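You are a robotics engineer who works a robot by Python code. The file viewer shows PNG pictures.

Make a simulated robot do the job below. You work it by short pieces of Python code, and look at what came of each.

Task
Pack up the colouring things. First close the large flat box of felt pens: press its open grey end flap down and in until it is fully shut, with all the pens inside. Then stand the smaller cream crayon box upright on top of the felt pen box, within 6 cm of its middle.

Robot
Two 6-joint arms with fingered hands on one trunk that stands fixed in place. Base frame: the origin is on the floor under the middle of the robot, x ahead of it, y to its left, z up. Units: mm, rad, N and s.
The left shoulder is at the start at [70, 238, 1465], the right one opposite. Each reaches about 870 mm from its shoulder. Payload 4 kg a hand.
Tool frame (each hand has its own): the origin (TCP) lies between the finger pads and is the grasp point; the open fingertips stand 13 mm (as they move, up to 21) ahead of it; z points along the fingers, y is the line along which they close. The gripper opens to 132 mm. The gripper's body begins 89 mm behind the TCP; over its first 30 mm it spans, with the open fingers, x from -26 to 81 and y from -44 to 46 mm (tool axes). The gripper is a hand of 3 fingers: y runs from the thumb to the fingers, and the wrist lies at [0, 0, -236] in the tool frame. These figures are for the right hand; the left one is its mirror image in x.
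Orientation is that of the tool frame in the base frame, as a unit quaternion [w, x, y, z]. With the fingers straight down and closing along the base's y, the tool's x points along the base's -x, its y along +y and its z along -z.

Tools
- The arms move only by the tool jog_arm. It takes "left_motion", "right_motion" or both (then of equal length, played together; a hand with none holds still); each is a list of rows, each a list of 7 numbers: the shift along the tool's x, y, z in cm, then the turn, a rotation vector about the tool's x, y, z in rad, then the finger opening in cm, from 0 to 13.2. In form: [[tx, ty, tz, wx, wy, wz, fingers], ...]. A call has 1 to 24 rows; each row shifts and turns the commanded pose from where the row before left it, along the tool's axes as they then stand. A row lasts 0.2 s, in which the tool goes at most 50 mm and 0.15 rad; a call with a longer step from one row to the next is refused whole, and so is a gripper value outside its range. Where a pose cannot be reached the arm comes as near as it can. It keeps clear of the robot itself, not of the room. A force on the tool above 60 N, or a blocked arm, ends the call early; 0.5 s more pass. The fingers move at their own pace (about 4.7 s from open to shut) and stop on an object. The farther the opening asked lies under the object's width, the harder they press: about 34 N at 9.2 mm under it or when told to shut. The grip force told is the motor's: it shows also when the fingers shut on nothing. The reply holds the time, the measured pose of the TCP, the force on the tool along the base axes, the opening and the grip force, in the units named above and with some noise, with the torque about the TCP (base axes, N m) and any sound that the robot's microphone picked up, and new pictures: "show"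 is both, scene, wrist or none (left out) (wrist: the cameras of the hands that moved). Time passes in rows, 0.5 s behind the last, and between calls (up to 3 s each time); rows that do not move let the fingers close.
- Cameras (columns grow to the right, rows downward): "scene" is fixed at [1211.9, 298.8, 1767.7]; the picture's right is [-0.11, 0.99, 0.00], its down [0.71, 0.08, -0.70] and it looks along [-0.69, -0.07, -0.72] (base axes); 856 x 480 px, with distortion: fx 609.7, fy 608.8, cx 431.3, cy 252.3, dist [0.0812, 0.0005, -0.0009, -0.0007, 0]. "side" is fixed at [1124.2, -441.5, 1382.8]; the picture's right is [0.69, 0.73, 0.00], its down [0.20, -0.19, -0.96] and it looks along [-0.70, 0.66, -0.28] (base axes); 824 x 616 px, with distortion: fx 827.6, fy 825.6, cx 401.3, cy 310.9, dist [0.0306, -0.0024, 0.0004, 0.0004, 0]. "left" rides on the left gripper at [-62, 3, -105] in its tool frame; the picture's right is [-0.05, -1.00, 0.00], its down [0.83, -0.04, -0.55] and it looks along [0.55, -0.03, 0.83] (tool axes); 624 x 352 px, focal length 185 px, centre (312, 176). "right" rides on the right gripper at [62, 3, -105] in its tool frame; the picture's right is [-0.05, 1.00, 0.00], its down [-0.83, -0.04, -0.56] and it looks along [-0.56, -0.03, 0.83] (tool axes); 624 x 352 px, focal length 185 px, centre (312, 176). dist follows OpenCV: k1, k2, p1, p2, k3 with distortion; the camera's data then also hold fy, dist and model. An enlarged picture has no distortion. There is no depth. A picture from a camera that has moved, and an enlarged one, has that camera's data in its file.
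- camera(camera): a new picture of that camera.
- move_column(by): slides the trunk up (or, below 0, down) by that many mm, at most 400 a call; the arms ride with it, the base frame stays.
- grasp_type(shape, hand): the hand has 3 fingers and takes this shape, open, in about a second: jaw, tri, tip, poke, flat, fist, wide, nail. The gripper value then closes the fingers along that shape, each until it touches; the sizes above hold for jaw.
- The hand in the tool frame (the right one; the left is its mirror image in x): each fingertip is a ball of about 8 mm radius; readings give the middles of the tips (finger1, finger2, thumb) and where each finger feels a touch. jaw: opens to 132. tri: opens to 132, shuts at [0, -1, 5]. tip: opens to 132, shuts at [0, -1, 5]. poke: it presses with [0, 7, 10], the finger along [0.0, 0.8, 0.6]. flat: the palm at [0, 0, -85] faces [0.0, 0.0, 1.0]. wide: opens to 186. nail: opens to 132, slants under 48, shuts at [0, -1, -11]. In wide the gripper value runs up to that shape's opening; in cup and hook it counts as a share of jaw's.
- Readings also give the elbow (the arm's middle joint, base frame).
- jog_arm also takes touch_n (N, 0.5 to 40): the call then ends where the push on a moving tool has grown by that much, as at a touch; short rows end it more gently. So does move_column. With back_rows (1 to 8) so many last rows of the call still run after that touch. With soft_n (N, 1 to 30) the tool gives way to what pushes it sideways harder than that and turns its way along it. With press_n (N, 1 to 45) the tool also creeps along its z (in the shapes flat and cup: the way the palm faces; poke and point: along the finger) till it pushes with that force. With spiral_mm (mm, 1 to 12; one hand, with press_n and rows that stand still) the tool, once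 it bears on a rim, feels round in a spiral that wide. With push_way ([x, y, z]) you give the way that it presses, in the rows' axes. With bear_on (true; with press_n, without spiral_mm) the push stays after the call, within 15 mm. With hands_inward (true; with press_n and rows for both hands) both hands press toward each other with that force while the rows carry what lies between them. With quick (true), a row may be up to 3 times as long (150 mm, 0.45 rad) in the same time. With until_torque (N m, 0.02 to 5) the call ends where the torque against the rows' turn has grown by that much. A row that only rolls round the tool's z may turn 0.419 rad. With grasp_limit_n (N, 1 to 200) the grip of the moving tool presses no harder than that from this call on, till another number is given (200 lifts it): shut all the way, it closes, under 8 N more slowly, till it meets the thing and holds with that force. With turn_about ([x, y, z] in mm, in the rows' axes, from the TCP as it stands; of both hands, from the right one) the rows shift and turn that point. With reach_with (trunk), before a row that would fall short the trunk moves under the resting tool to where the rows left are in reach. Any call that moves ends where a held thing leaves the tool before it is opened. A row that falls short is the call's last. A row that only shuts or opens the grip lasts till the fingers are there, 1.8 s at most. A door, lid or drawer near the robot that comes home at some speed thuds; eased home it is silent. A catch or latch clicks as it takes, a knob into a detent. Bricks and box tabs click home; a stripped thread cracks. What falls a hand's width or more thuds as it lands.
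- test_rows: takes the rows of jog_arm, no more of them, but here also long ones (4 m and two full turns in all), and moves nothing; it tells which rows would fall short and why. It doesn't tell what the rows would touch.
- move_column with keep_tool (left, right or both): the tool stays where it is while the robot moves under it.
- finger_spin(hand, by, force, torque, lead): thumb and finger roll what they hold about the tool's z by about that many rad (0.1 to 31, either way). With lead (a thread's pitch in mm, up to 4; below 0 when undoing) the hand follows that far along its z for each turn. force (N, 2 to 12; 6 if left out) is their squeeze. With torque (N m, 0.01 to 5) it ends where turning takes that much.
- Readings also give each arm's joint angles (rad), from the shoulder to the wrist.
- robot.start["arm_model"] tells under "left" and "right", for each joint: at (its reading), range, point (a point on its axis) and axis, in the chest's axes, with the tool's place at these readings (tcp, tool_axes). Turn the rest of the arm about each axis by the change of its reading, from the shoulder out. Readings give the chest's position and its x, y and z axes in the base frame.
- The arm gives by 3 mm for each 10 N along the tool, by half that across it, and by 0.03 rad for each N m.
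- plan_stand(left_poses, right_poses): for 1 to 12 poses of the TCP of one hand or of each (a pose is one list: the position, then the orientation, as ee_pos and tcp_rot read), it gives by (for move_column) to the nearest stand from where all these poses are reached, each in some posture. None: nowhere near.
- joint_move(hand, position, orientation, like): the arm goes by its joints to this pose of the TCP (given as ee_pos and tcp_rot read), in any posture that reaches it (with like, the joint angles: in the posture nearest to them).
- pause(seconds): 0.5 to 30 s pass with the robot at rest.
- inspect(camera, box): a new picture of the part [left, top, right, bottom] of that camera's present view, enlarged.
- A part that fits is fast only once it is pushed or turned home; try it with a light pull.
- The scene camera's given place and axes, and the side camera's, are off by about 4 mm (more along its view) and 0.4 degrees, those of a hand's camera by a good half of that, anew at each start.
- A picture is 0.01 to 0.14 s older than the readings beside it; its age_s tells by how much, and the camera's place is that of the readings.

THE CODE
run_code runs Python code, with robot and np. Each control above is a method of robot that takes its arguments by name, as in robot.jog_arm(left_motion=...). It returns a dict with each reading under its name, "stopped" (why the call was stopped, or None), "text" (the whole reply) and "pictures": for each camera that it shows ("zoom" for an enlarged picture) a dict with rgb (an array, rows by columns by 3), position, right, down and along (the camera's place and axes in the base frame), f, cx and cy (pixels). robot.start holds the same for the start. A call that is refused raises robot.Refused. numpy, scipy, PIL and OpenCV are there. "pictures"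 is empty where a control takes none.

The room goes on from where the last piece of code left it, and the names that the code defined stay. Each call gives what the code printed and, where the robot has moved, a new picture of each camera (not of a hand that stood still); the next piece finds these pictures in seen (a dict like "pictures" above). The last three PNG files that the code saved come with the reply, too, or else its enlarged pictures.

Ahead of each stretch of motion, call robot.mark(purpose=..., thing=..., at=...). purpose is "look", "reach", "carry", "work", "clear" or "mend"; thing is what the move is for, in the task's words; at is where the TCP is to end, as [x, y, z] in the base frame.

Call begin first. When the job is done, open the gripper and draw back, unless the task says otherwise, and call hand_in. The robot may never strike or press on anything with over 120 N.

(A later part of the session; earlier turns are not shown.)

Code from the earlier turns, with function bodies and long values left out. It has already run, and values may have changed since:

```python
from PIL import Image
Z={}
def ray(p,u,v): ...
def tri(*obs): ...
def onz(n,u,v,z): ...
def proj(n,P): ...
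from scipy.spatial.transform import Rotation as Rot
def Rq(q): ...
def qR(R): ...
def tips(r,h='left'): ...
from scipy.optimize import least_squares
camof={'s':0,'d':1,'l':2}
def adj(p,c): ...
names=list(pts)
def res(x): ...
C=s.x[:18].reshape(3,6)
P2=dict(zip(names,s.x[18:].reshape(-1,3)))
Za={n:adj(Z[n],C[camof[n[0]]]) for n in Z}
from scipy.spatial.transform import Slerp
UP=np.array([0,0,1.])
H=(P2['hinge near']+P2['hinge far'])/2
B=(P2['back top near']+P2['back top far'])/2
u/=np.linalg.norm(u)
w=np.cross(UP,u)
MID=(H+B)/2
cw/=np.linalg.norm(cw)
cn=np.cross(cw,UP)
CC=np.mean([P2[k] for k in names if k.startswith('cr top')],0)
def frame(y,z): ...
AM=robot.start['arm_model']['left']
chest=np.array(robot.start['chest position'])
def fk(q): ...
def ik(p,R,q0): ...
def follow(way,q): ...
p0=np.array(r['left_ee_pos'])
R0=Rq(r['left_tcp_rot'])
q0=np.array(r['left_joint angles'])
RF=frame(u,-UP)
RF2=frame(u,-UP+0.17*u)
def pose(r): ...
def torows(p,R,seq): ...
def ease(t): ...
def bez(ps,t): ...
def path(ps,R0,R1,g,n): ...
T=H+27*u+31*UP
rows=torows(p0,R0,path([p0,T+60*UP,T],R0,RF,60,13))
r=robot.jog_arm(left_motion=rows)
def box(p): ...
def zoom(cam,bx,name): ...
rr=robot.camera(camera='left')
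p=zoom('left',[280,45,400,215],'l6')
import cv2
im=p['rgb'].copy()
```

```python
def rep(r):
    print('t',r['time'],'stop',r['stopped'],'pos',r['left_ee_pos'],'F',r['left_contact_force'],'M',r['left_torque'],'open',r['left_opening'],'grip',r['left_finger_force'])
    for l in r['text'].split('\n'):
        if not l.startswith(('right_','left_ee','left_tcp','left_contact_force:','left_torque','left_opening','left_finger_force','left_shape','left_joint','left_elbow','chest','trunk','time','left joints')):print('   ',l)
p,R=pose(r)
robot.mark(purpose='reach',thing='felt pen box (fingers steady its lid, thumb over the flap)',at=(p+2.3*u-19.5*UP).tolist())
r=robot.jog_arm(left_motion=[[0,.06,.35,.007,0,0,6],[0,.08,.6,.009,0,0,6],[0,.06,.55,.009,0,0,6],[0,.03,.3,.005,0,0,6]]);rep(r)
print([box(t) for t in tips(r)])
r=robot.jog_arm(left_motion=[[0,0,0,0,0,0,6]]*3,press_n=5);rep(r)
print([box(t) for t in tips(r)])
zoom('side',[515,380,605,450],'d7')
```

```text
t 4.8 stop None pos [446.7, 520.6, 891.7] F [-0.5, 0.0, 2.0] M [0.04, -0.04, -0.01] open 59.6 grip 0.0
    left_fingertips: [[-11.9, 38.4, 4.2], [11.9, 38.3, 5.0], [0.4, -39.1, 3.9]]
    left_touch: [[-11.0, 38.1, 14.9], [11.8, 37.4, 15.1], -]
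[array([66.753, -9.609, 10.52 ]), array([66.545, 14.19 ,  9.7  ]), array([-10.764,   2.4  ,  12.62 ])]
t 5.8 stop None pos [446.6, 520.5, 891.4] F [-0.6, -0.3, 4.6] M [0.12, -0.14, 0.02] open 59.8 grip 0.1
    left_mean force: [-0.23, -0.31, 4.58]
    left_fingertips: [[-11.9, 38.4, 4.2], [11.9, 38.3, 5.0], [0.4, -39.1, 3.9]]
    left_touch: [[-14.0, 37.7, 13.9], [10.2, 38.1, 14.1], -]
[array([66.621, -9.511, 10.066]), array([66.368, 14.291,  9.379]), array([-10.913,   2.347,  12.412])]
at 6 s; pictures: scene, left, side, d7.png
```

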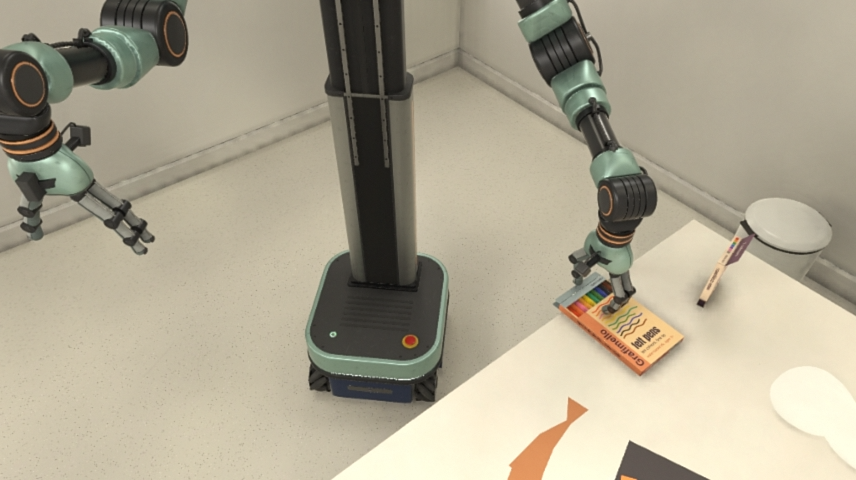

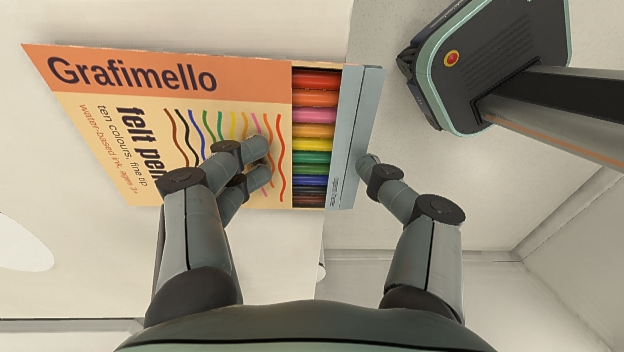

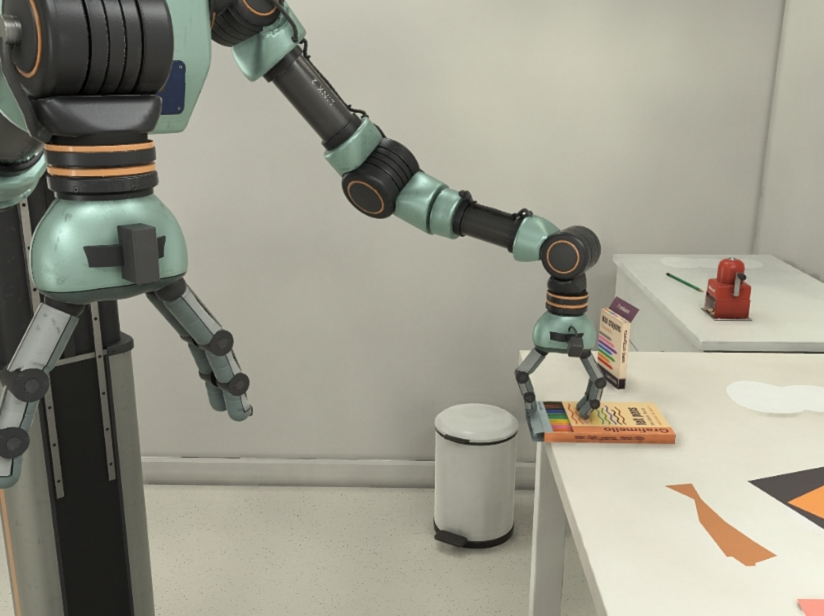

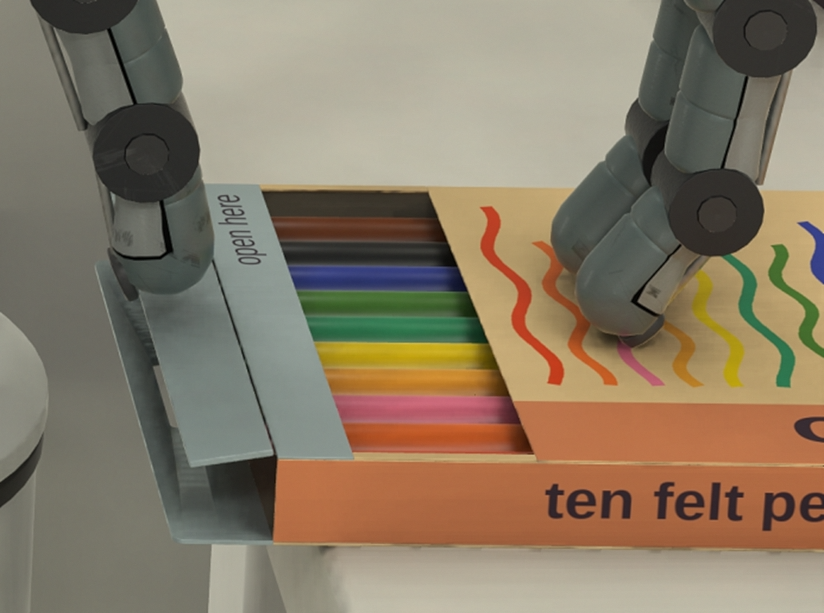

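```python
p,R=pose(r)
robot.mark(purpose='work',thing='grey end flap: press it down',at=(p-2*u-8*UP).tolist())
a=np.diff(ease(np.linspace(0,1,9)))*0.195
r=robot.jog_arm(left_motion=[[0,0,0,float(x),0,0,6] for x in a],press_n=5,turn_about=[0,38,14]);rep(r)
print([box(t) for t in tips(r)])
zoom('side',[515,380,605,450],'d8');zoom('left',[280,45,400,215],'l8')
```

```text
t 7.9 stop None pos [450.0, 523.7, 898.2] F [-2.2, -0.7, 7.7] M [0.17, -0.17, 0.04] open 59.4 grip 0.0
    left_fingertips: [[-11.9, 36.9, 5.3], [11.9, 37.4, 5.0], [0.4, -39.1, 3.9]]
    left_touch: [[-12.2, 38.5, 14.6], [11.5, 37.8, 14.1], -]
[array([67.842, -9.85 ,  8.956]), array([68.374, 13.95 ,  9.175]), array([-6.079,  2.359, 26.729])]
at 8 s; pictures: scene, left, side, d8.png, l8.png
```

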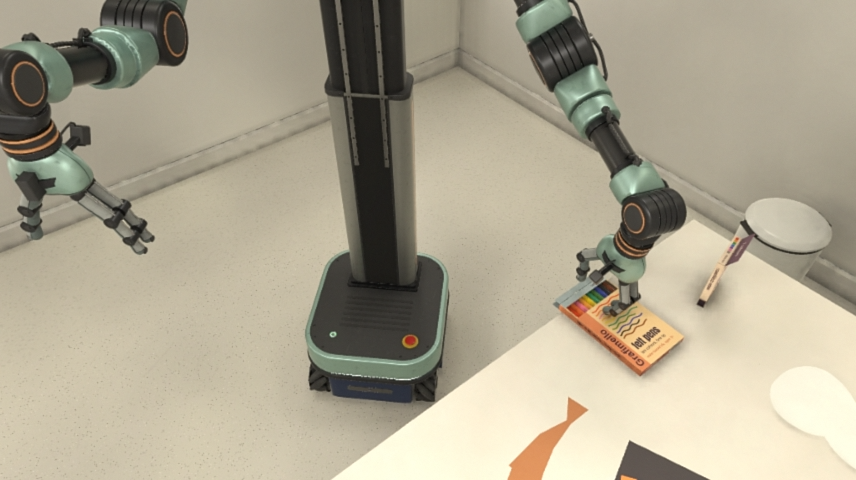

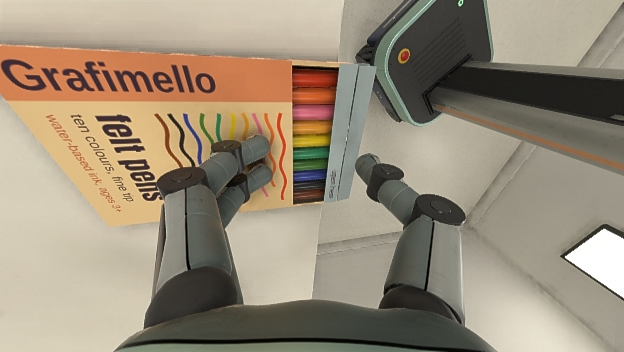

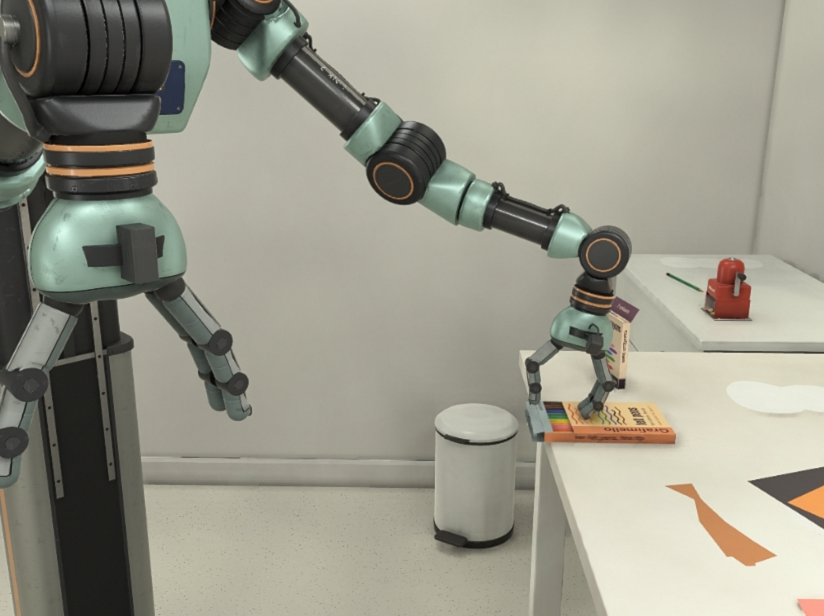

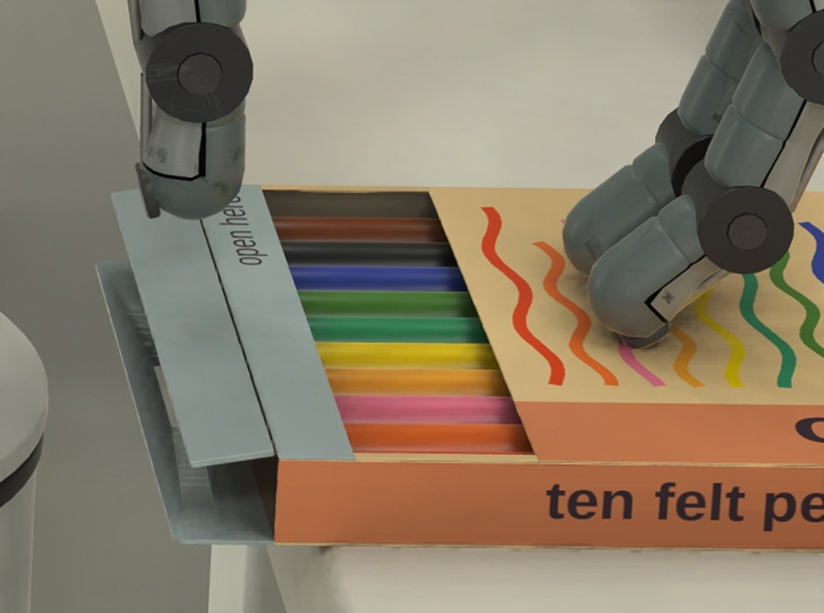

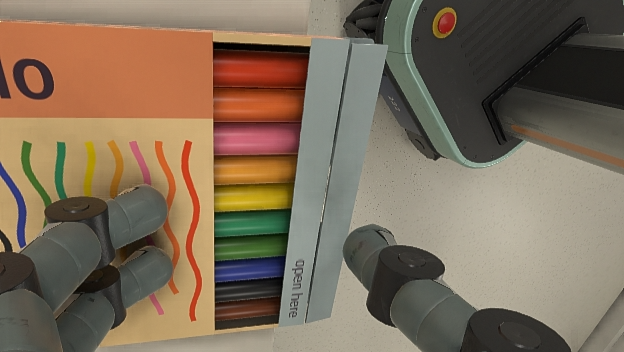

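```python
p,R=pose(r);piv=np.array([0,38,14.]);th=np.array(r['left_fingertips'][2])
def after(a,pt): return p+R@piv+R@Rot.from_rotvec([a,0,0]).as_matrix()@(pt-piv)
for a in(-.1,-.2,-.25,-.3,-.35,-.39,-.41):print(a,box(after(a,th)))
A=-0.39;e=box(after(A,th));assert -4.5<e[2]<-2 and -13.5<e[0]<-9.5
robot.mark(purpose='work',thing='grey end flap: press it down',at=after(A,np.zeros(3)).tolist())
a=np.array([.02,.045,.06,.06,.05,.04,.035,.03,.025,.015,.01]);a*=A/a.sum()
r=robot.jog_arm(left_motion=[[0,0,0,float(x),0,0,6] for x in a],press_n=5,turn_about=piv.tolist());rep(r)
print([box(t) for t in tips(r)])
zoom('side',[515,380,605,450],'d8');zoom('left',[280,45,400,215],'l8')
```

```text
-0.1 [-8.358  2.368 19.298]
-0.2 [-9.884  2.377 11.677]
-0.25 [-10.359   2.382   7.819]
-0.3 [-10.641   2.387   3.941]
-0.35 [-10.729   2.392   0.055]
-0.39 [-10.66    2.397  -3.055]
-0.41 [-10.578   2.399  -4.608]
t 10.6 stop None pos [444.7, 519.6, 883.6] F [-0.6, -0.8, 3.6] M [0.09, -0.13, -0.01] open 59.9 grip 0.1
    left_fingertips: [[-12.4, 38.2, 5.4], [12.4, 37.7, 4.3], [0.4, -39.1, 3.9]]
    left_touch: [[-10.4, 37.5, 14.5], [13.0, 37.4, 13.1], -]
[array([64.845, -9.584,  8.645]), array([64.198, 15.218,  9.611]), array([-11.583,   3.296,  -2.936])]
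at 11 s; pictures: scene, left, side, d8.png, l8.png
```

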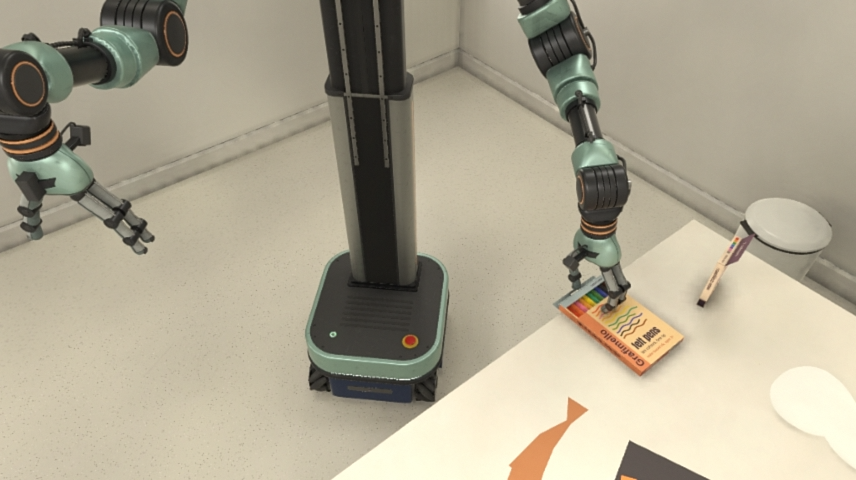

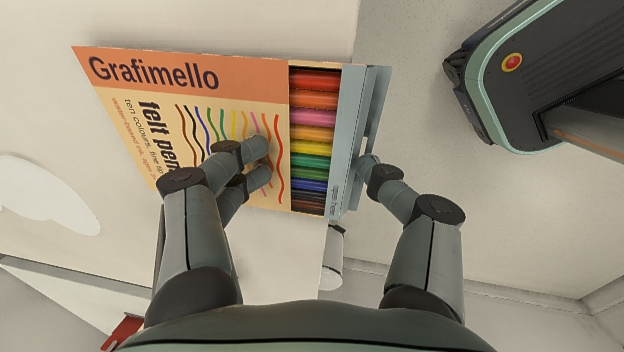

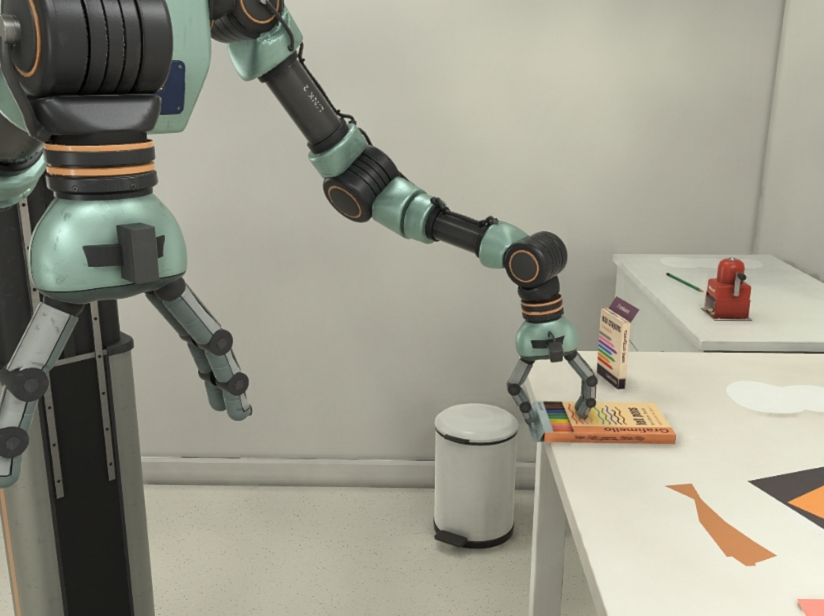

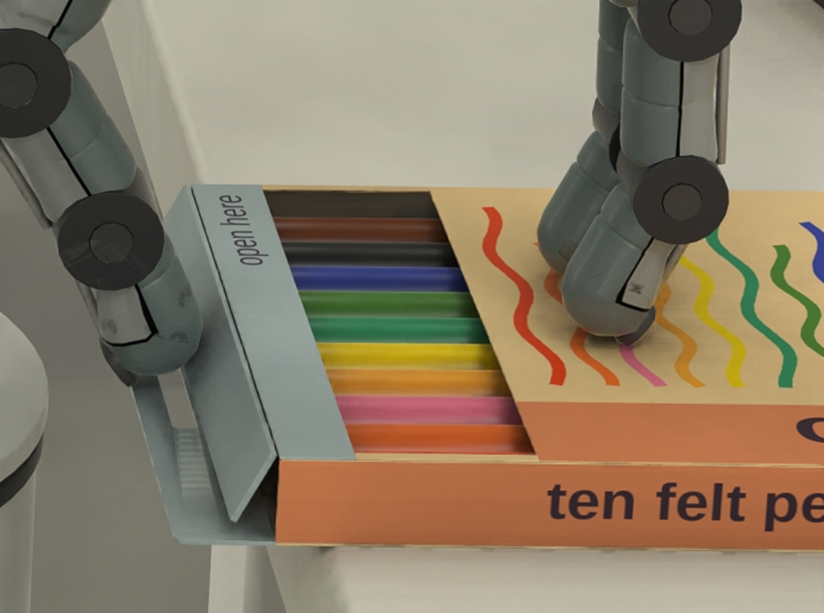

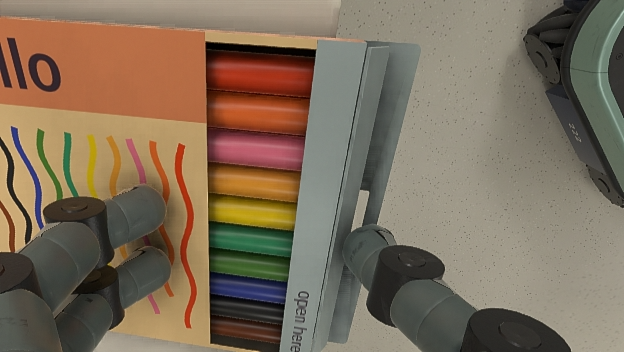

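```python
p,R=pose(r)
robot.mark(purpose='work',thing='grey end flap: press it in until shut',at=(p+2.5*u-0.5*UP).tolist())
r=robot.jog_arm(left_motion=[[0,0,0,-.012,0,0,6],[0,.12,0,-.008,0,0,5.5],[0,.09,0,-.005,0,0,5.5],[0,.04,0,0,0,0,5.5]],press_n=6,turn_about=piv.tolist());rep(r)
print([box(t) for t in tips(r)])
zoom('side',[515,392,575,452],'d9');zoom('left',[280,45,400,215],'l9')
```

```text
t 11.9 stop None pos [446.7, 520.2, 883.5] F [-0.7, -1.2, 8.6] M [0.17, -0.15, -0.02] open 41.5 grip 2.6
    left_fingertips: [[-11.7, 27.5, 3.5], [11.1, 26.8, 3.9], [0.4, -28.9, 2.9]]
    left_touch: [[-11.8, 25.9, 13.2], [11.2, 26.0, 12.7], [-0.3, -20.8, 4.9]]
    heard: click
[array([55.788, -9.832,  9.336]), array([55.179, 12.969,  8.831]), array([ 0.358,  2.277, -1.087])]
at 12 s; pictures: scene, left, side, d9.png, l9.png
```

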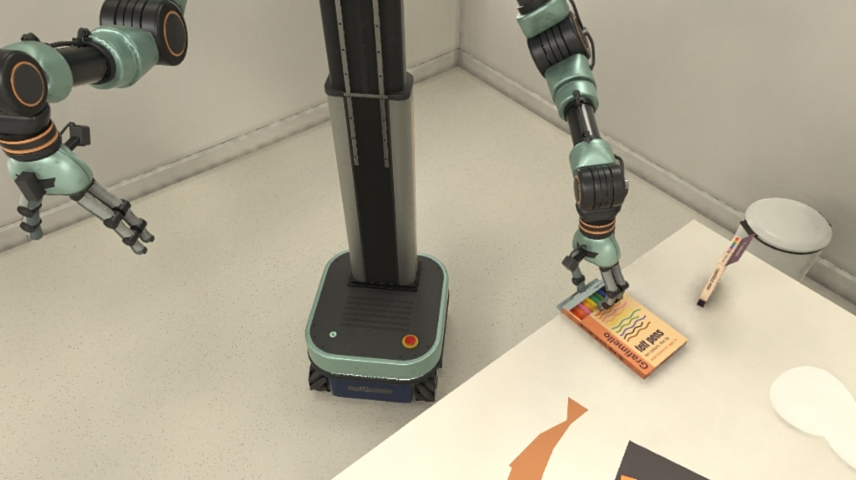

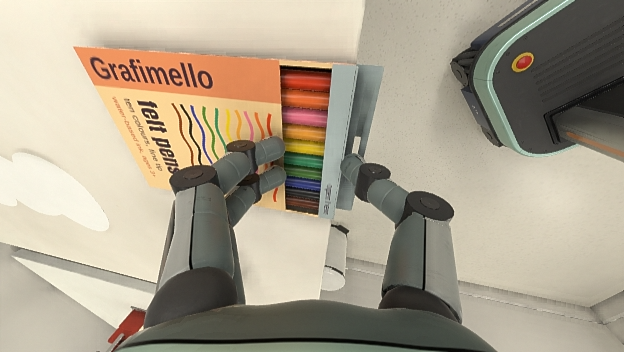

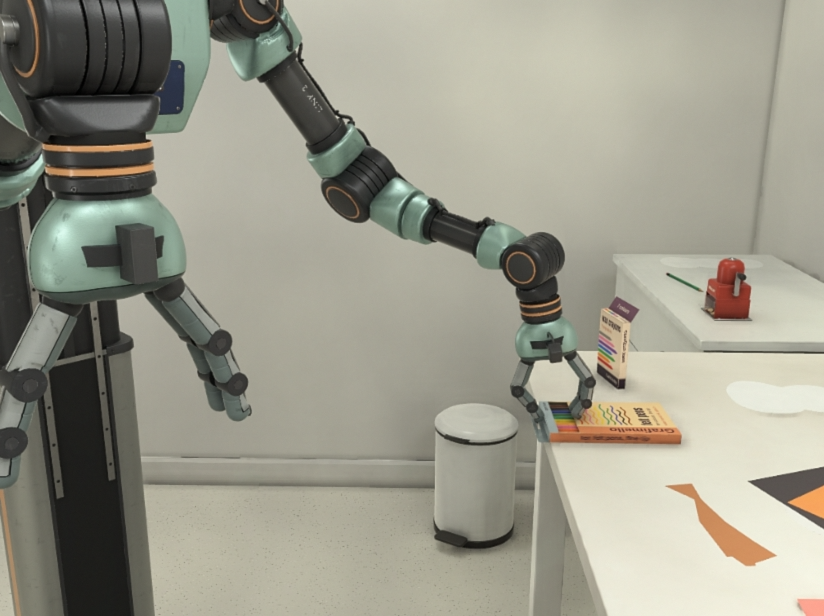

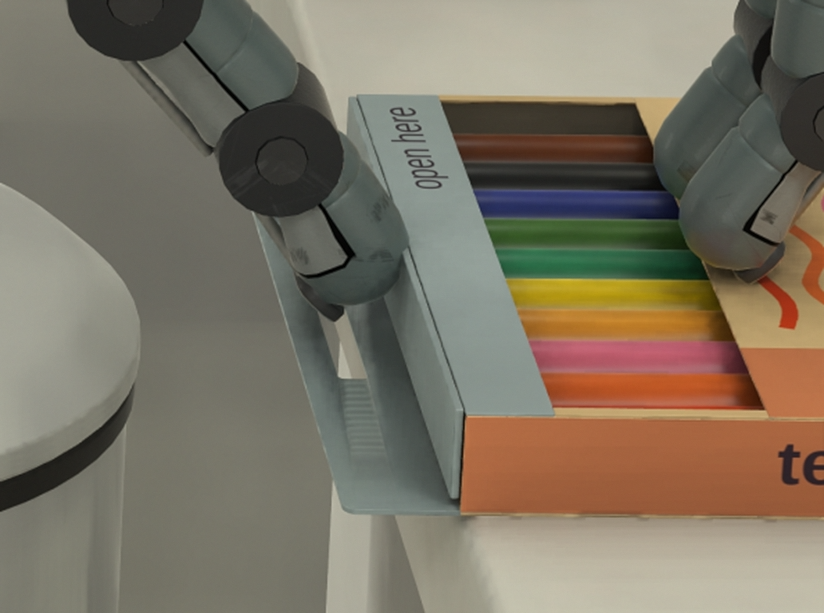

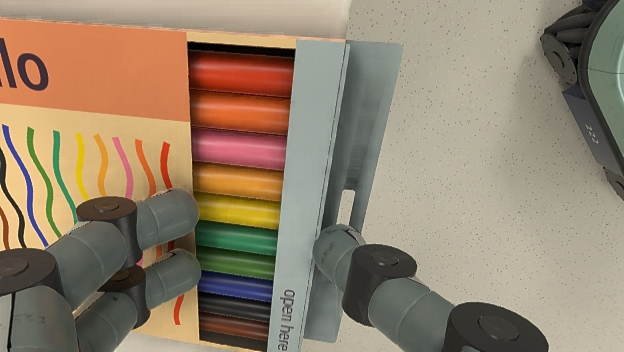

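```python
p,R=pose(r)
th=np.radians(20);zg=cn*np.cos(th)-UP*np.sin(th);RG=frame(-cw,zg);G=CC-35*UP-4.3*zg
def cray(p): d=p-CC;return np.array([d@cn,d@cw,d[2]])
PG=G-40*zg
seq=[(p+3*UP-1.5*u,R,112),(p+12*UP-3*u,R,112)]
p1=p+12*UP-3*u
sl=Slerp([0,1],Rot.from_matrix([R,RG]));n=18
for t in np.linspace(0,1,n+1)[1:]:
    s_=0.5*ease(t)+0.5*np.sin(t*np.pi/2)
    seq.append((bez([p1,p1+90*UP,PG-90*zg+10*UP,PG],s_),sl(0.75*ease(t)+0.25*t).as_matrix(),112))
rows=torows(p,R,seq)
print(max(np.linalg.norm(a[3:6]) for a in rows))
K=np.array([[12,72,5],[-12,72,5],[0,-73,4],[-81,0,-89],[-81,0,-119]])
for a,b,g in seq:
    W=a+K@b.T;print(a.round(),'minz',W[:,2].min().round(),'max n',max(cray(x)[0] for x in W).round())
t=robot.test_rows(left_motion=rows)['text'];print(t)
assert 'every row is in reach' in t
robot.mark(purpose='reach',thing='cream crayon box',at=PG.tolist())
r=robot.jog_arm(left_motion=rows);rep(r)
print(PG,[cray(t) for t in tips(r)],Rot.from_matrix(RG.T@pose(r)[1]).as_rotvec())
zoom('side',[515,392,575,452],'d10');zoom('side',[550,290,660,400],'d11');zoom('scene',[660,210,770,320],'s11')
for t in tips(r):print(proj(Za['d11'],t),proj(Za['s11'],t))
```

```text
0.12635931577352957
[446. 519. 886.] minz 868.0 max n -90.0
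[445. 518. 896.] minz 877.0 max n -91.0
[444. 519. 908.] minz 889.0 max n -92.0
[441. 522. 921.] minz 901.0 max n -91.0
[436. 527. 934.] minz 912.0 max n -90.0
[429. 535. 946.] minz 923.0 max n -89.0
[420. 546. 957.] minz 932.0 max n -87.0
[410. 559. 966.] minz 940.0 max n -84.0
[399. 574. 973.] minz 946.0 max n -80.0
[389. 591. 977.] minz 951.0 max n -76.0
[379. 609. 979.] minz 954.0 max n -71.0
[372. 626. 980.] minz 956.0 max n -65.0
[367. 643. 978.] minz 957.0 max n -60.0
[364. 658. 975.] minz 957.0 max n -54.0
[364. 672. 972.] minz 951.0 max n -48.0
[365. 684. 968.] minz 939.0 max n -43.0
[368. 693. 964.] minz 929.0 max n -38.0
[371. 699. 961.] minz 921.0 max n -35.0
[373. 703. 958.] minz 915.0 max n -33.0
[374. 705. 958.] minz 912.0 max n -33.0
every row is in reach
left fingertips at the last pose, as now bent (base frame): [[397.0, 692.0, 942.0], [401.0, 699.0, 964.0], [351.0, 724.0, 953.0]]
t 16.4 stop None pos [374.1, 705.3, 953.9] F [-0.2, 0.7, -0.1] M [-0.01, -0.02, 0.02] open 110.3 grip 0.1
    left_fingertips: [[-12.4, 64.5, 4.9], [11.7, 63.4, 4.7], [0.3, -65.2, 3.9]]
[373.908 704.684 957.703] [array([-40.787, -64.355, -36.922]), array([-32.505, -63.236, -14.29 ]), array([-37.231,  65.356, -24.802])] [-0.001 -0.01  -0.001]
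[428.426 333.459] [309.797 281.903]
[458.718 256.489] [347.364 252.442]
[262.549 165.448] [441.745  90.871]
at 16 s; pictures: scene, left, side, d10.png, d11.png, s11.png
```

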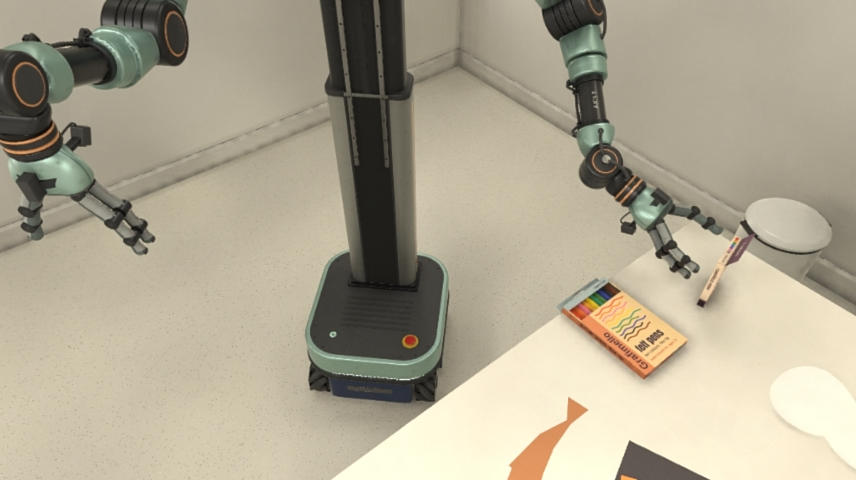

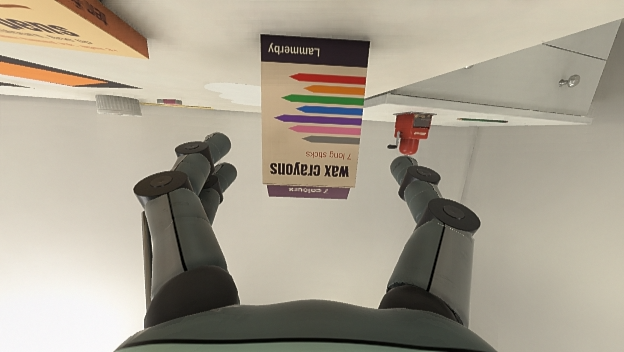

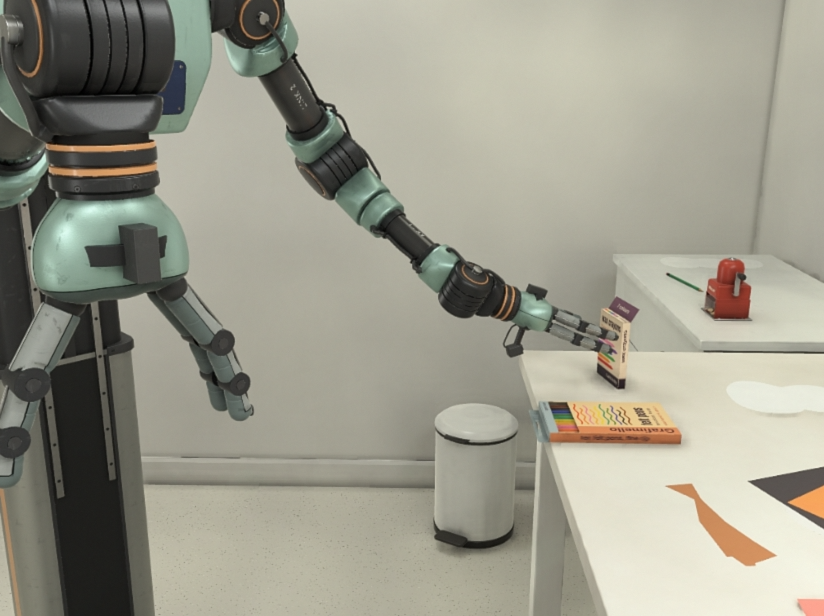

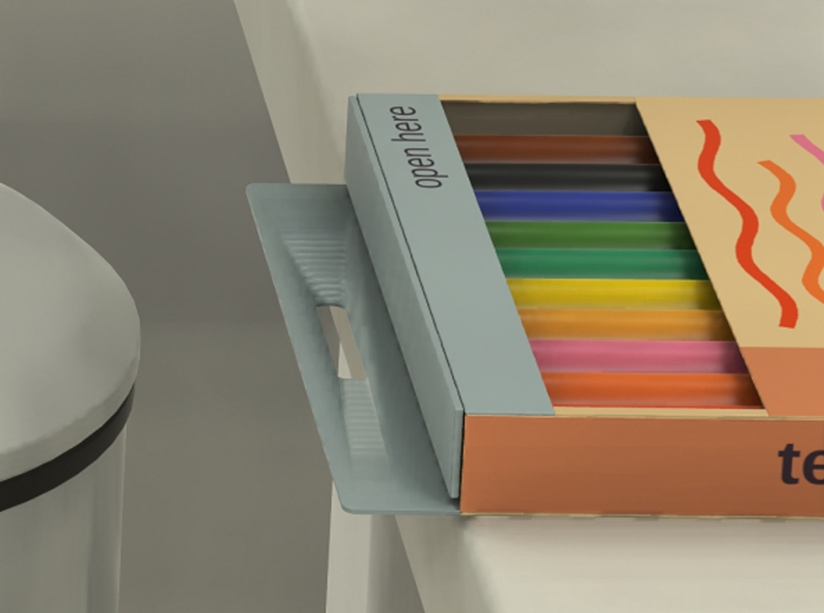

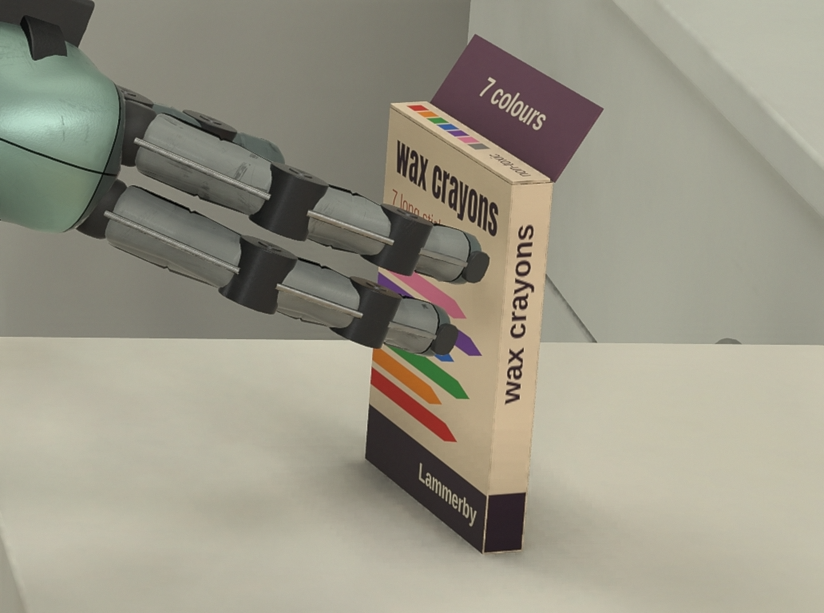

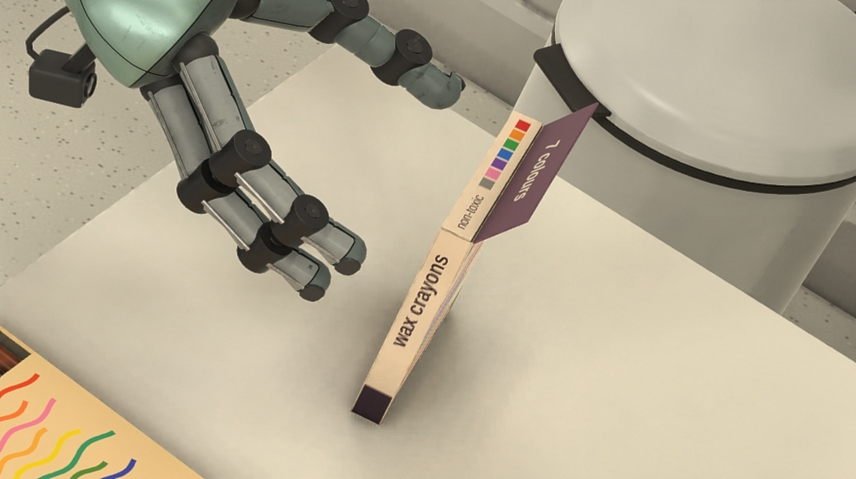

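```python
p,R=pose(r)
tp=np.array([cray(t) for t in tips(r)]);m=(tp[0]+tp[1])/4+tp[2]/2
G=p-m[0]*cn-(m[1]-0.4)*cw+(-35-m[2])*UP;print(G)
robot.mark(purpose='reach',thing='cream crayon box',at=G.tolist())
r=robot.jog_arm(left_motion=torows(p,R,path([p,G],R,RG,100,6)));rep(r)
tp=np.array([cray(t) for t in tips(r)]);print(tp)
zoom('side',[550,290,660,400],'d12');zoom('scene',[660,210,770,320],'s12')
```

```text
[393.707 736.607 944.104]
t 18.0 stop None pos [394.7, 737.0, 942.8] F [0.4, -0.7, -0.4] M [-0.02, -0.01, 0.02] open 99.7 grip 0.1
    left_fingertips: [[-11.6, 56.2, 6.2], [11.7, 57.3, 6.1], [0.0, -59.1, 4.0]]
[[ -1.28  -57.045 -47.847]
 [  6.463 -58.179 -25.873]
 [  0.562  58.237 -36.006]]
at 18 s; pictures: scene, left, side, d12.png, s12.png
```

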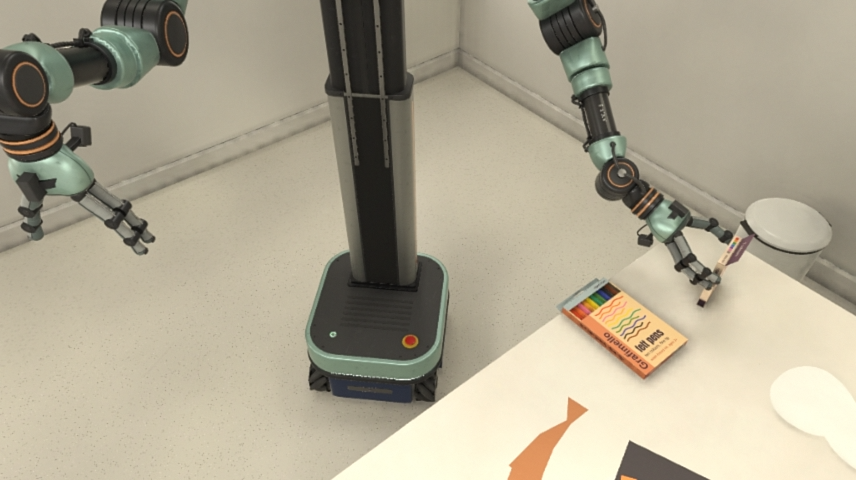

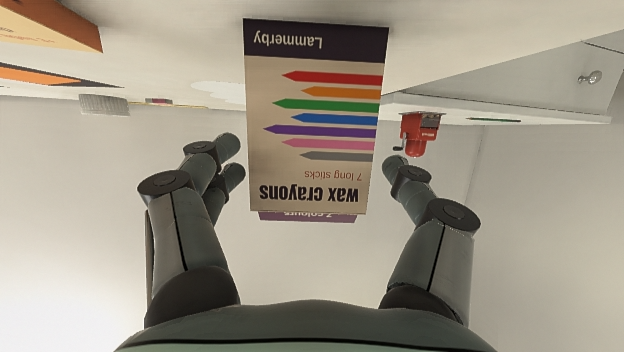

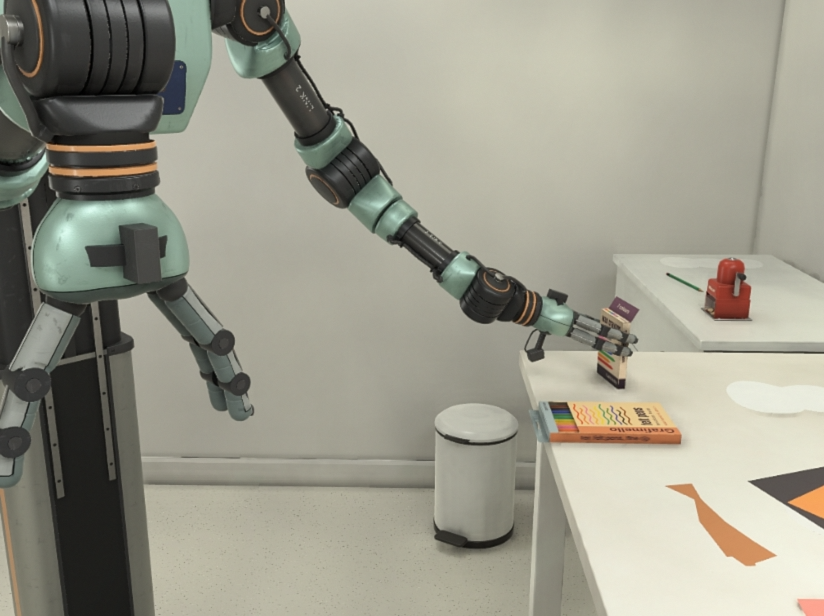

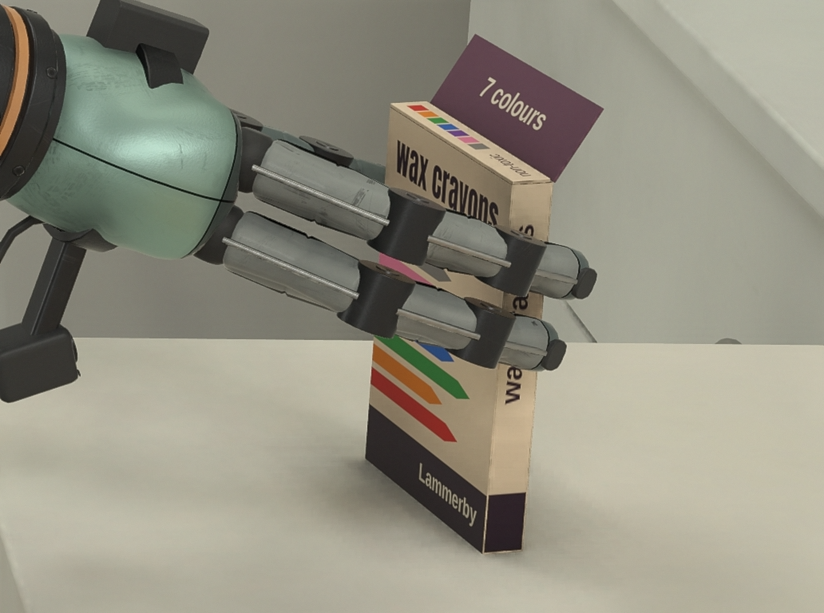

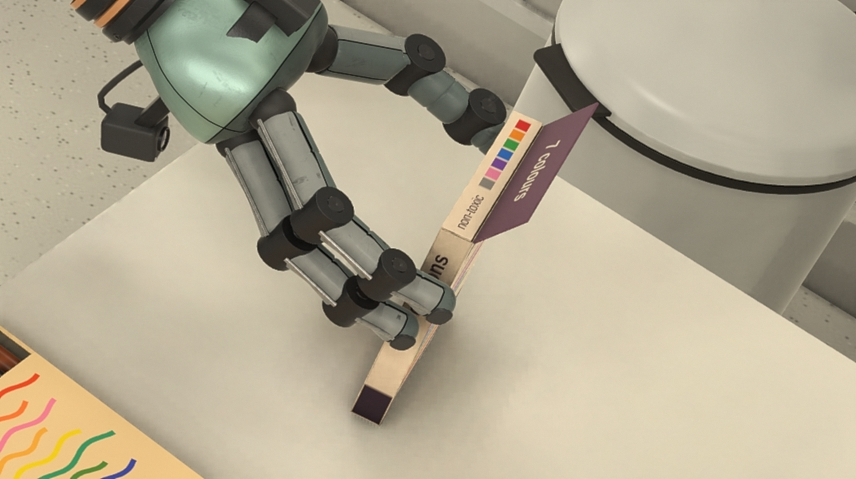

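```python
p,R=pose(r)
robot.mark(purpose='reach',thing='cream crayon box (grip it)',at=(p-2*cn).tolist())
rows=torows(p,R,[(p-2*cn,R,0)])+[[0,0,0,0,0,0,0]]*5
r=robot.jog_arm(left_motion=rows,grasp_limit_n=7);rep(r)
tp=np.array([cray(t) for t in tips(r)]);print(tp)
zoom('side',[550,290,660,400],'d13');zoom('scene',[660,210,770,320],'s13');zoom('scene',[535,255,705,385],'s14')
```

```text
t 19.7 stop None pos [393.0, 736.5, 945.3] F [-1.3, -0.7, -0.1] M [-0.03, 0.0, 0.02] open 79.8 grip 7.3
    left_mean force: [-0.06, -0.18, 0.05]
    left_fingertips: [[-11.7, 47.1, 5.0], [12.0, 47.3, 4.0], [-0.2, -50.5, 4.6]]
    left_touch: [[-12.2, 41.5, 4.6], [12.0, 40.8, 4.9], [0.2, -43.4, 2.3]]
[[ -3.707 -46.748 -45.051]
 [  3.272 -46.994 -22.381]
 [ -0.273  50.83  -33.868]]
at 20 s; pictures: scene, left, side, d13.png, s13.png, s14.png
```

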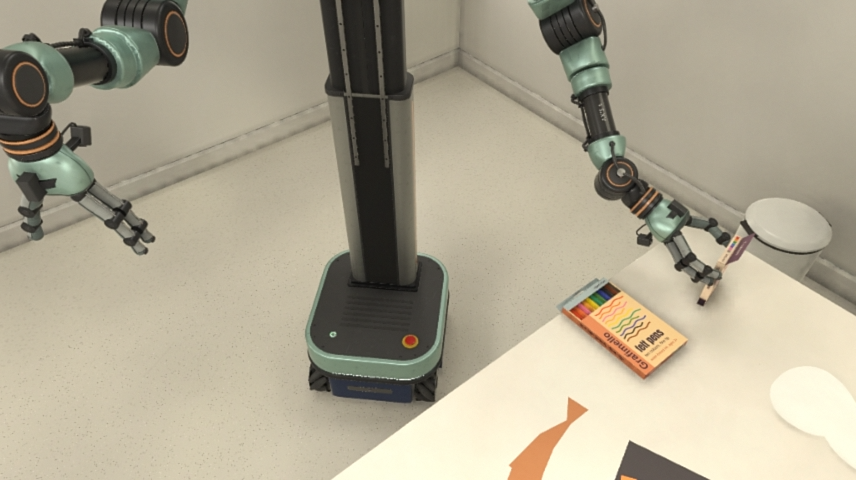

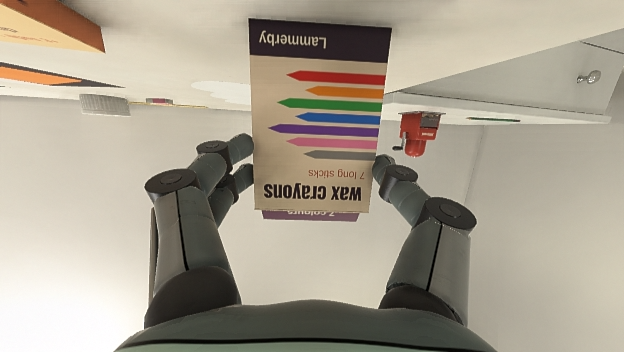

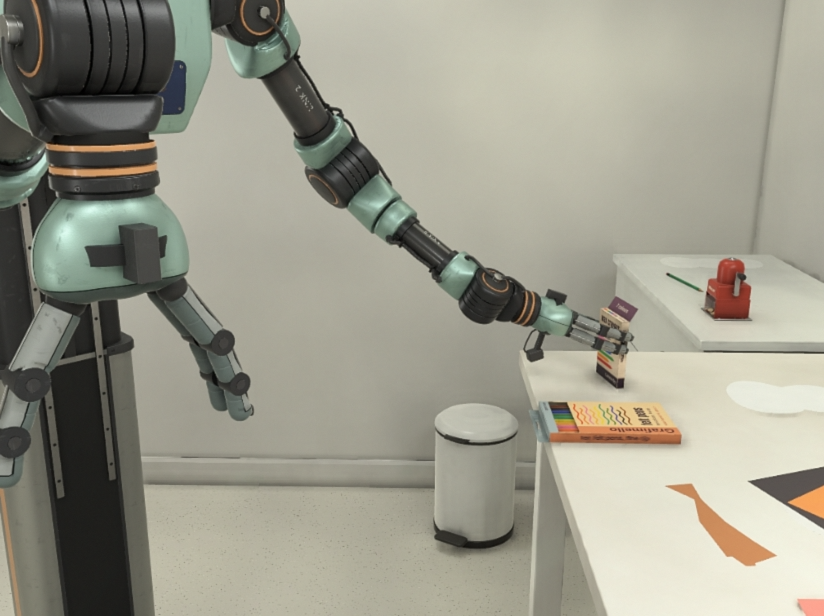

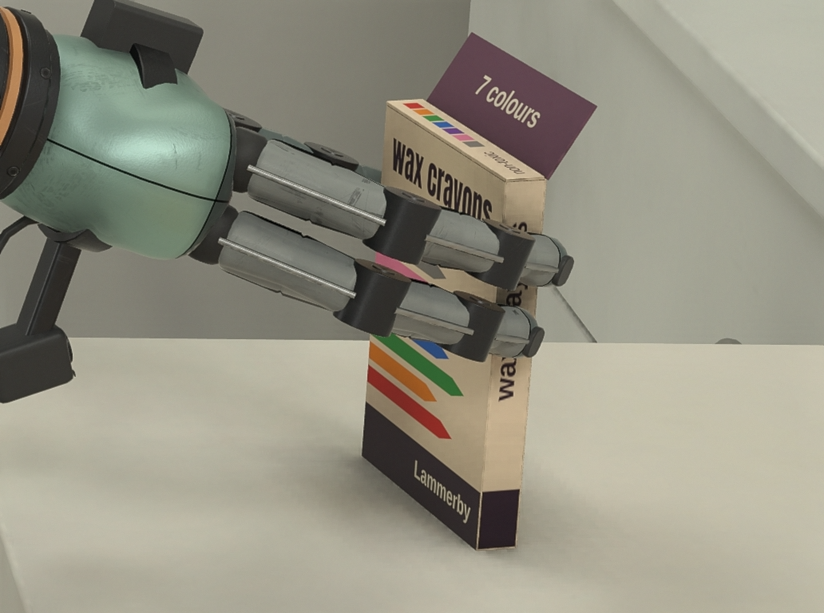

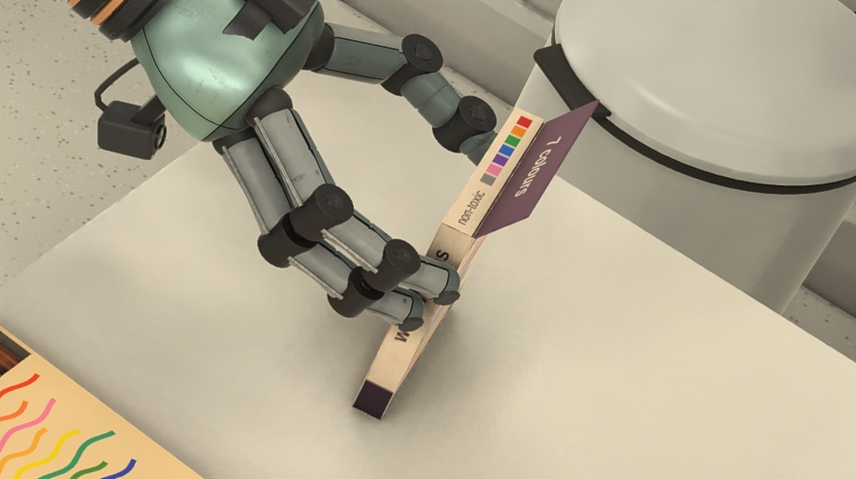

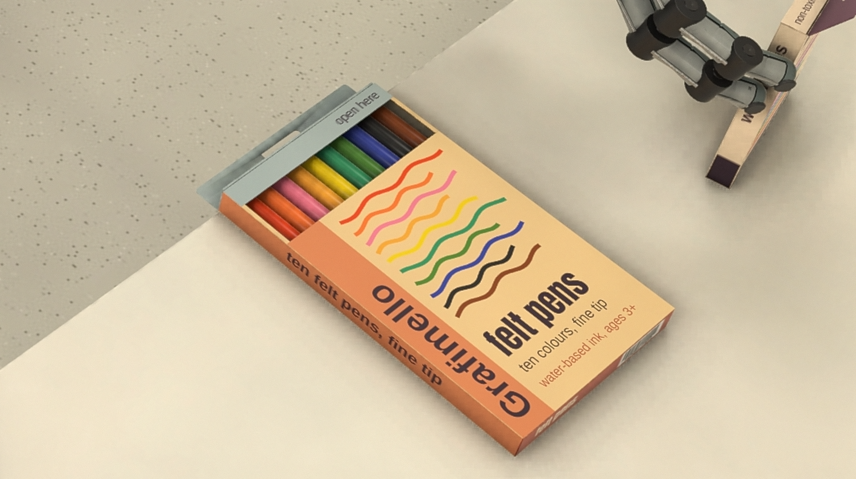

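```python
cs=[onz(Za['s14'],a,b,876) for a,b in[(221,192),(374,82),(675,309),(524,441)]];MID2=np.mean(cs,0);print(np.array(cs),MID2)
p,R=pose(r);pg=p.copy();Rg=R.copy()
off=p-np.array([CC[0],CC[1],860.6])-1.5*cw
PL=MID2+off;print(PL)
T=PL+7*UP
seq=path([p,p+75*UP,T+55*UP,T],R,R,0,16)
for a,b,g in seq:print(box(a-off-42*cw).round())
rows=torows(p,R,seq)
t=robot.test_rows(left_motion=rows)['text'];assert 'every row is in reach' in t
robot.mark(purpose='carry',thing='cream crayon box onto the felt pen box',at=PL.tolist())
r=robot.jog_arm(left_motion=rows);rep(r)
print(Rot.from_matrix(Rg.T@pose(r)[1]).as_rotvec())
zoom('side',[555,315,665,440],'d15');zoom('scene',[570,235,700,365],'s15')
```

```text
[[475.921 462.445 876.   ]
 [392.422 545.117 876.   ]
 [524.124 677.034 876.   ]
 [607.569 595.266 876.   ]] [500.009 569.965 876.   ]
[498.649 565.493 960.7  ]
[157. 154. -13.]
[157. 153.  -6.]
[156. 149.   3.]
[154. 141.  14.]
[151. 127.  25.]
[146. 108.  34.]
[141.  83.  41.]
[134.  56.  44.]
[128.  29.  45.]
[122.   5.  41.]
[117. -15.  36.]
[114. -29.  28.]
[112. -37.  21.]
[111. -41.  14.]
[111. -42.   9.]
[111. -42.   7.]
t 23.3 stop None pos [498.2, 564.9, 966.6] F [-1.2, 0.0, -0.3] M [-0.02, 0.0, 0.0] open 78.2 grip 7.2
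    left_fingertips: [[-11.6, 45.8, 4.3], [12.1, 46.1, 4.7], [-0.2, -50.5, 4.6]]
    left_touch: [[-12.0, 39.9, 5.4], [12.2, 39.9, 5.4], [-0.4, -43.2, 3.0]]
[-0.    -0.001  0.002]
at 23 s; pictures: scene, left, side, d15.png, s15.png
```

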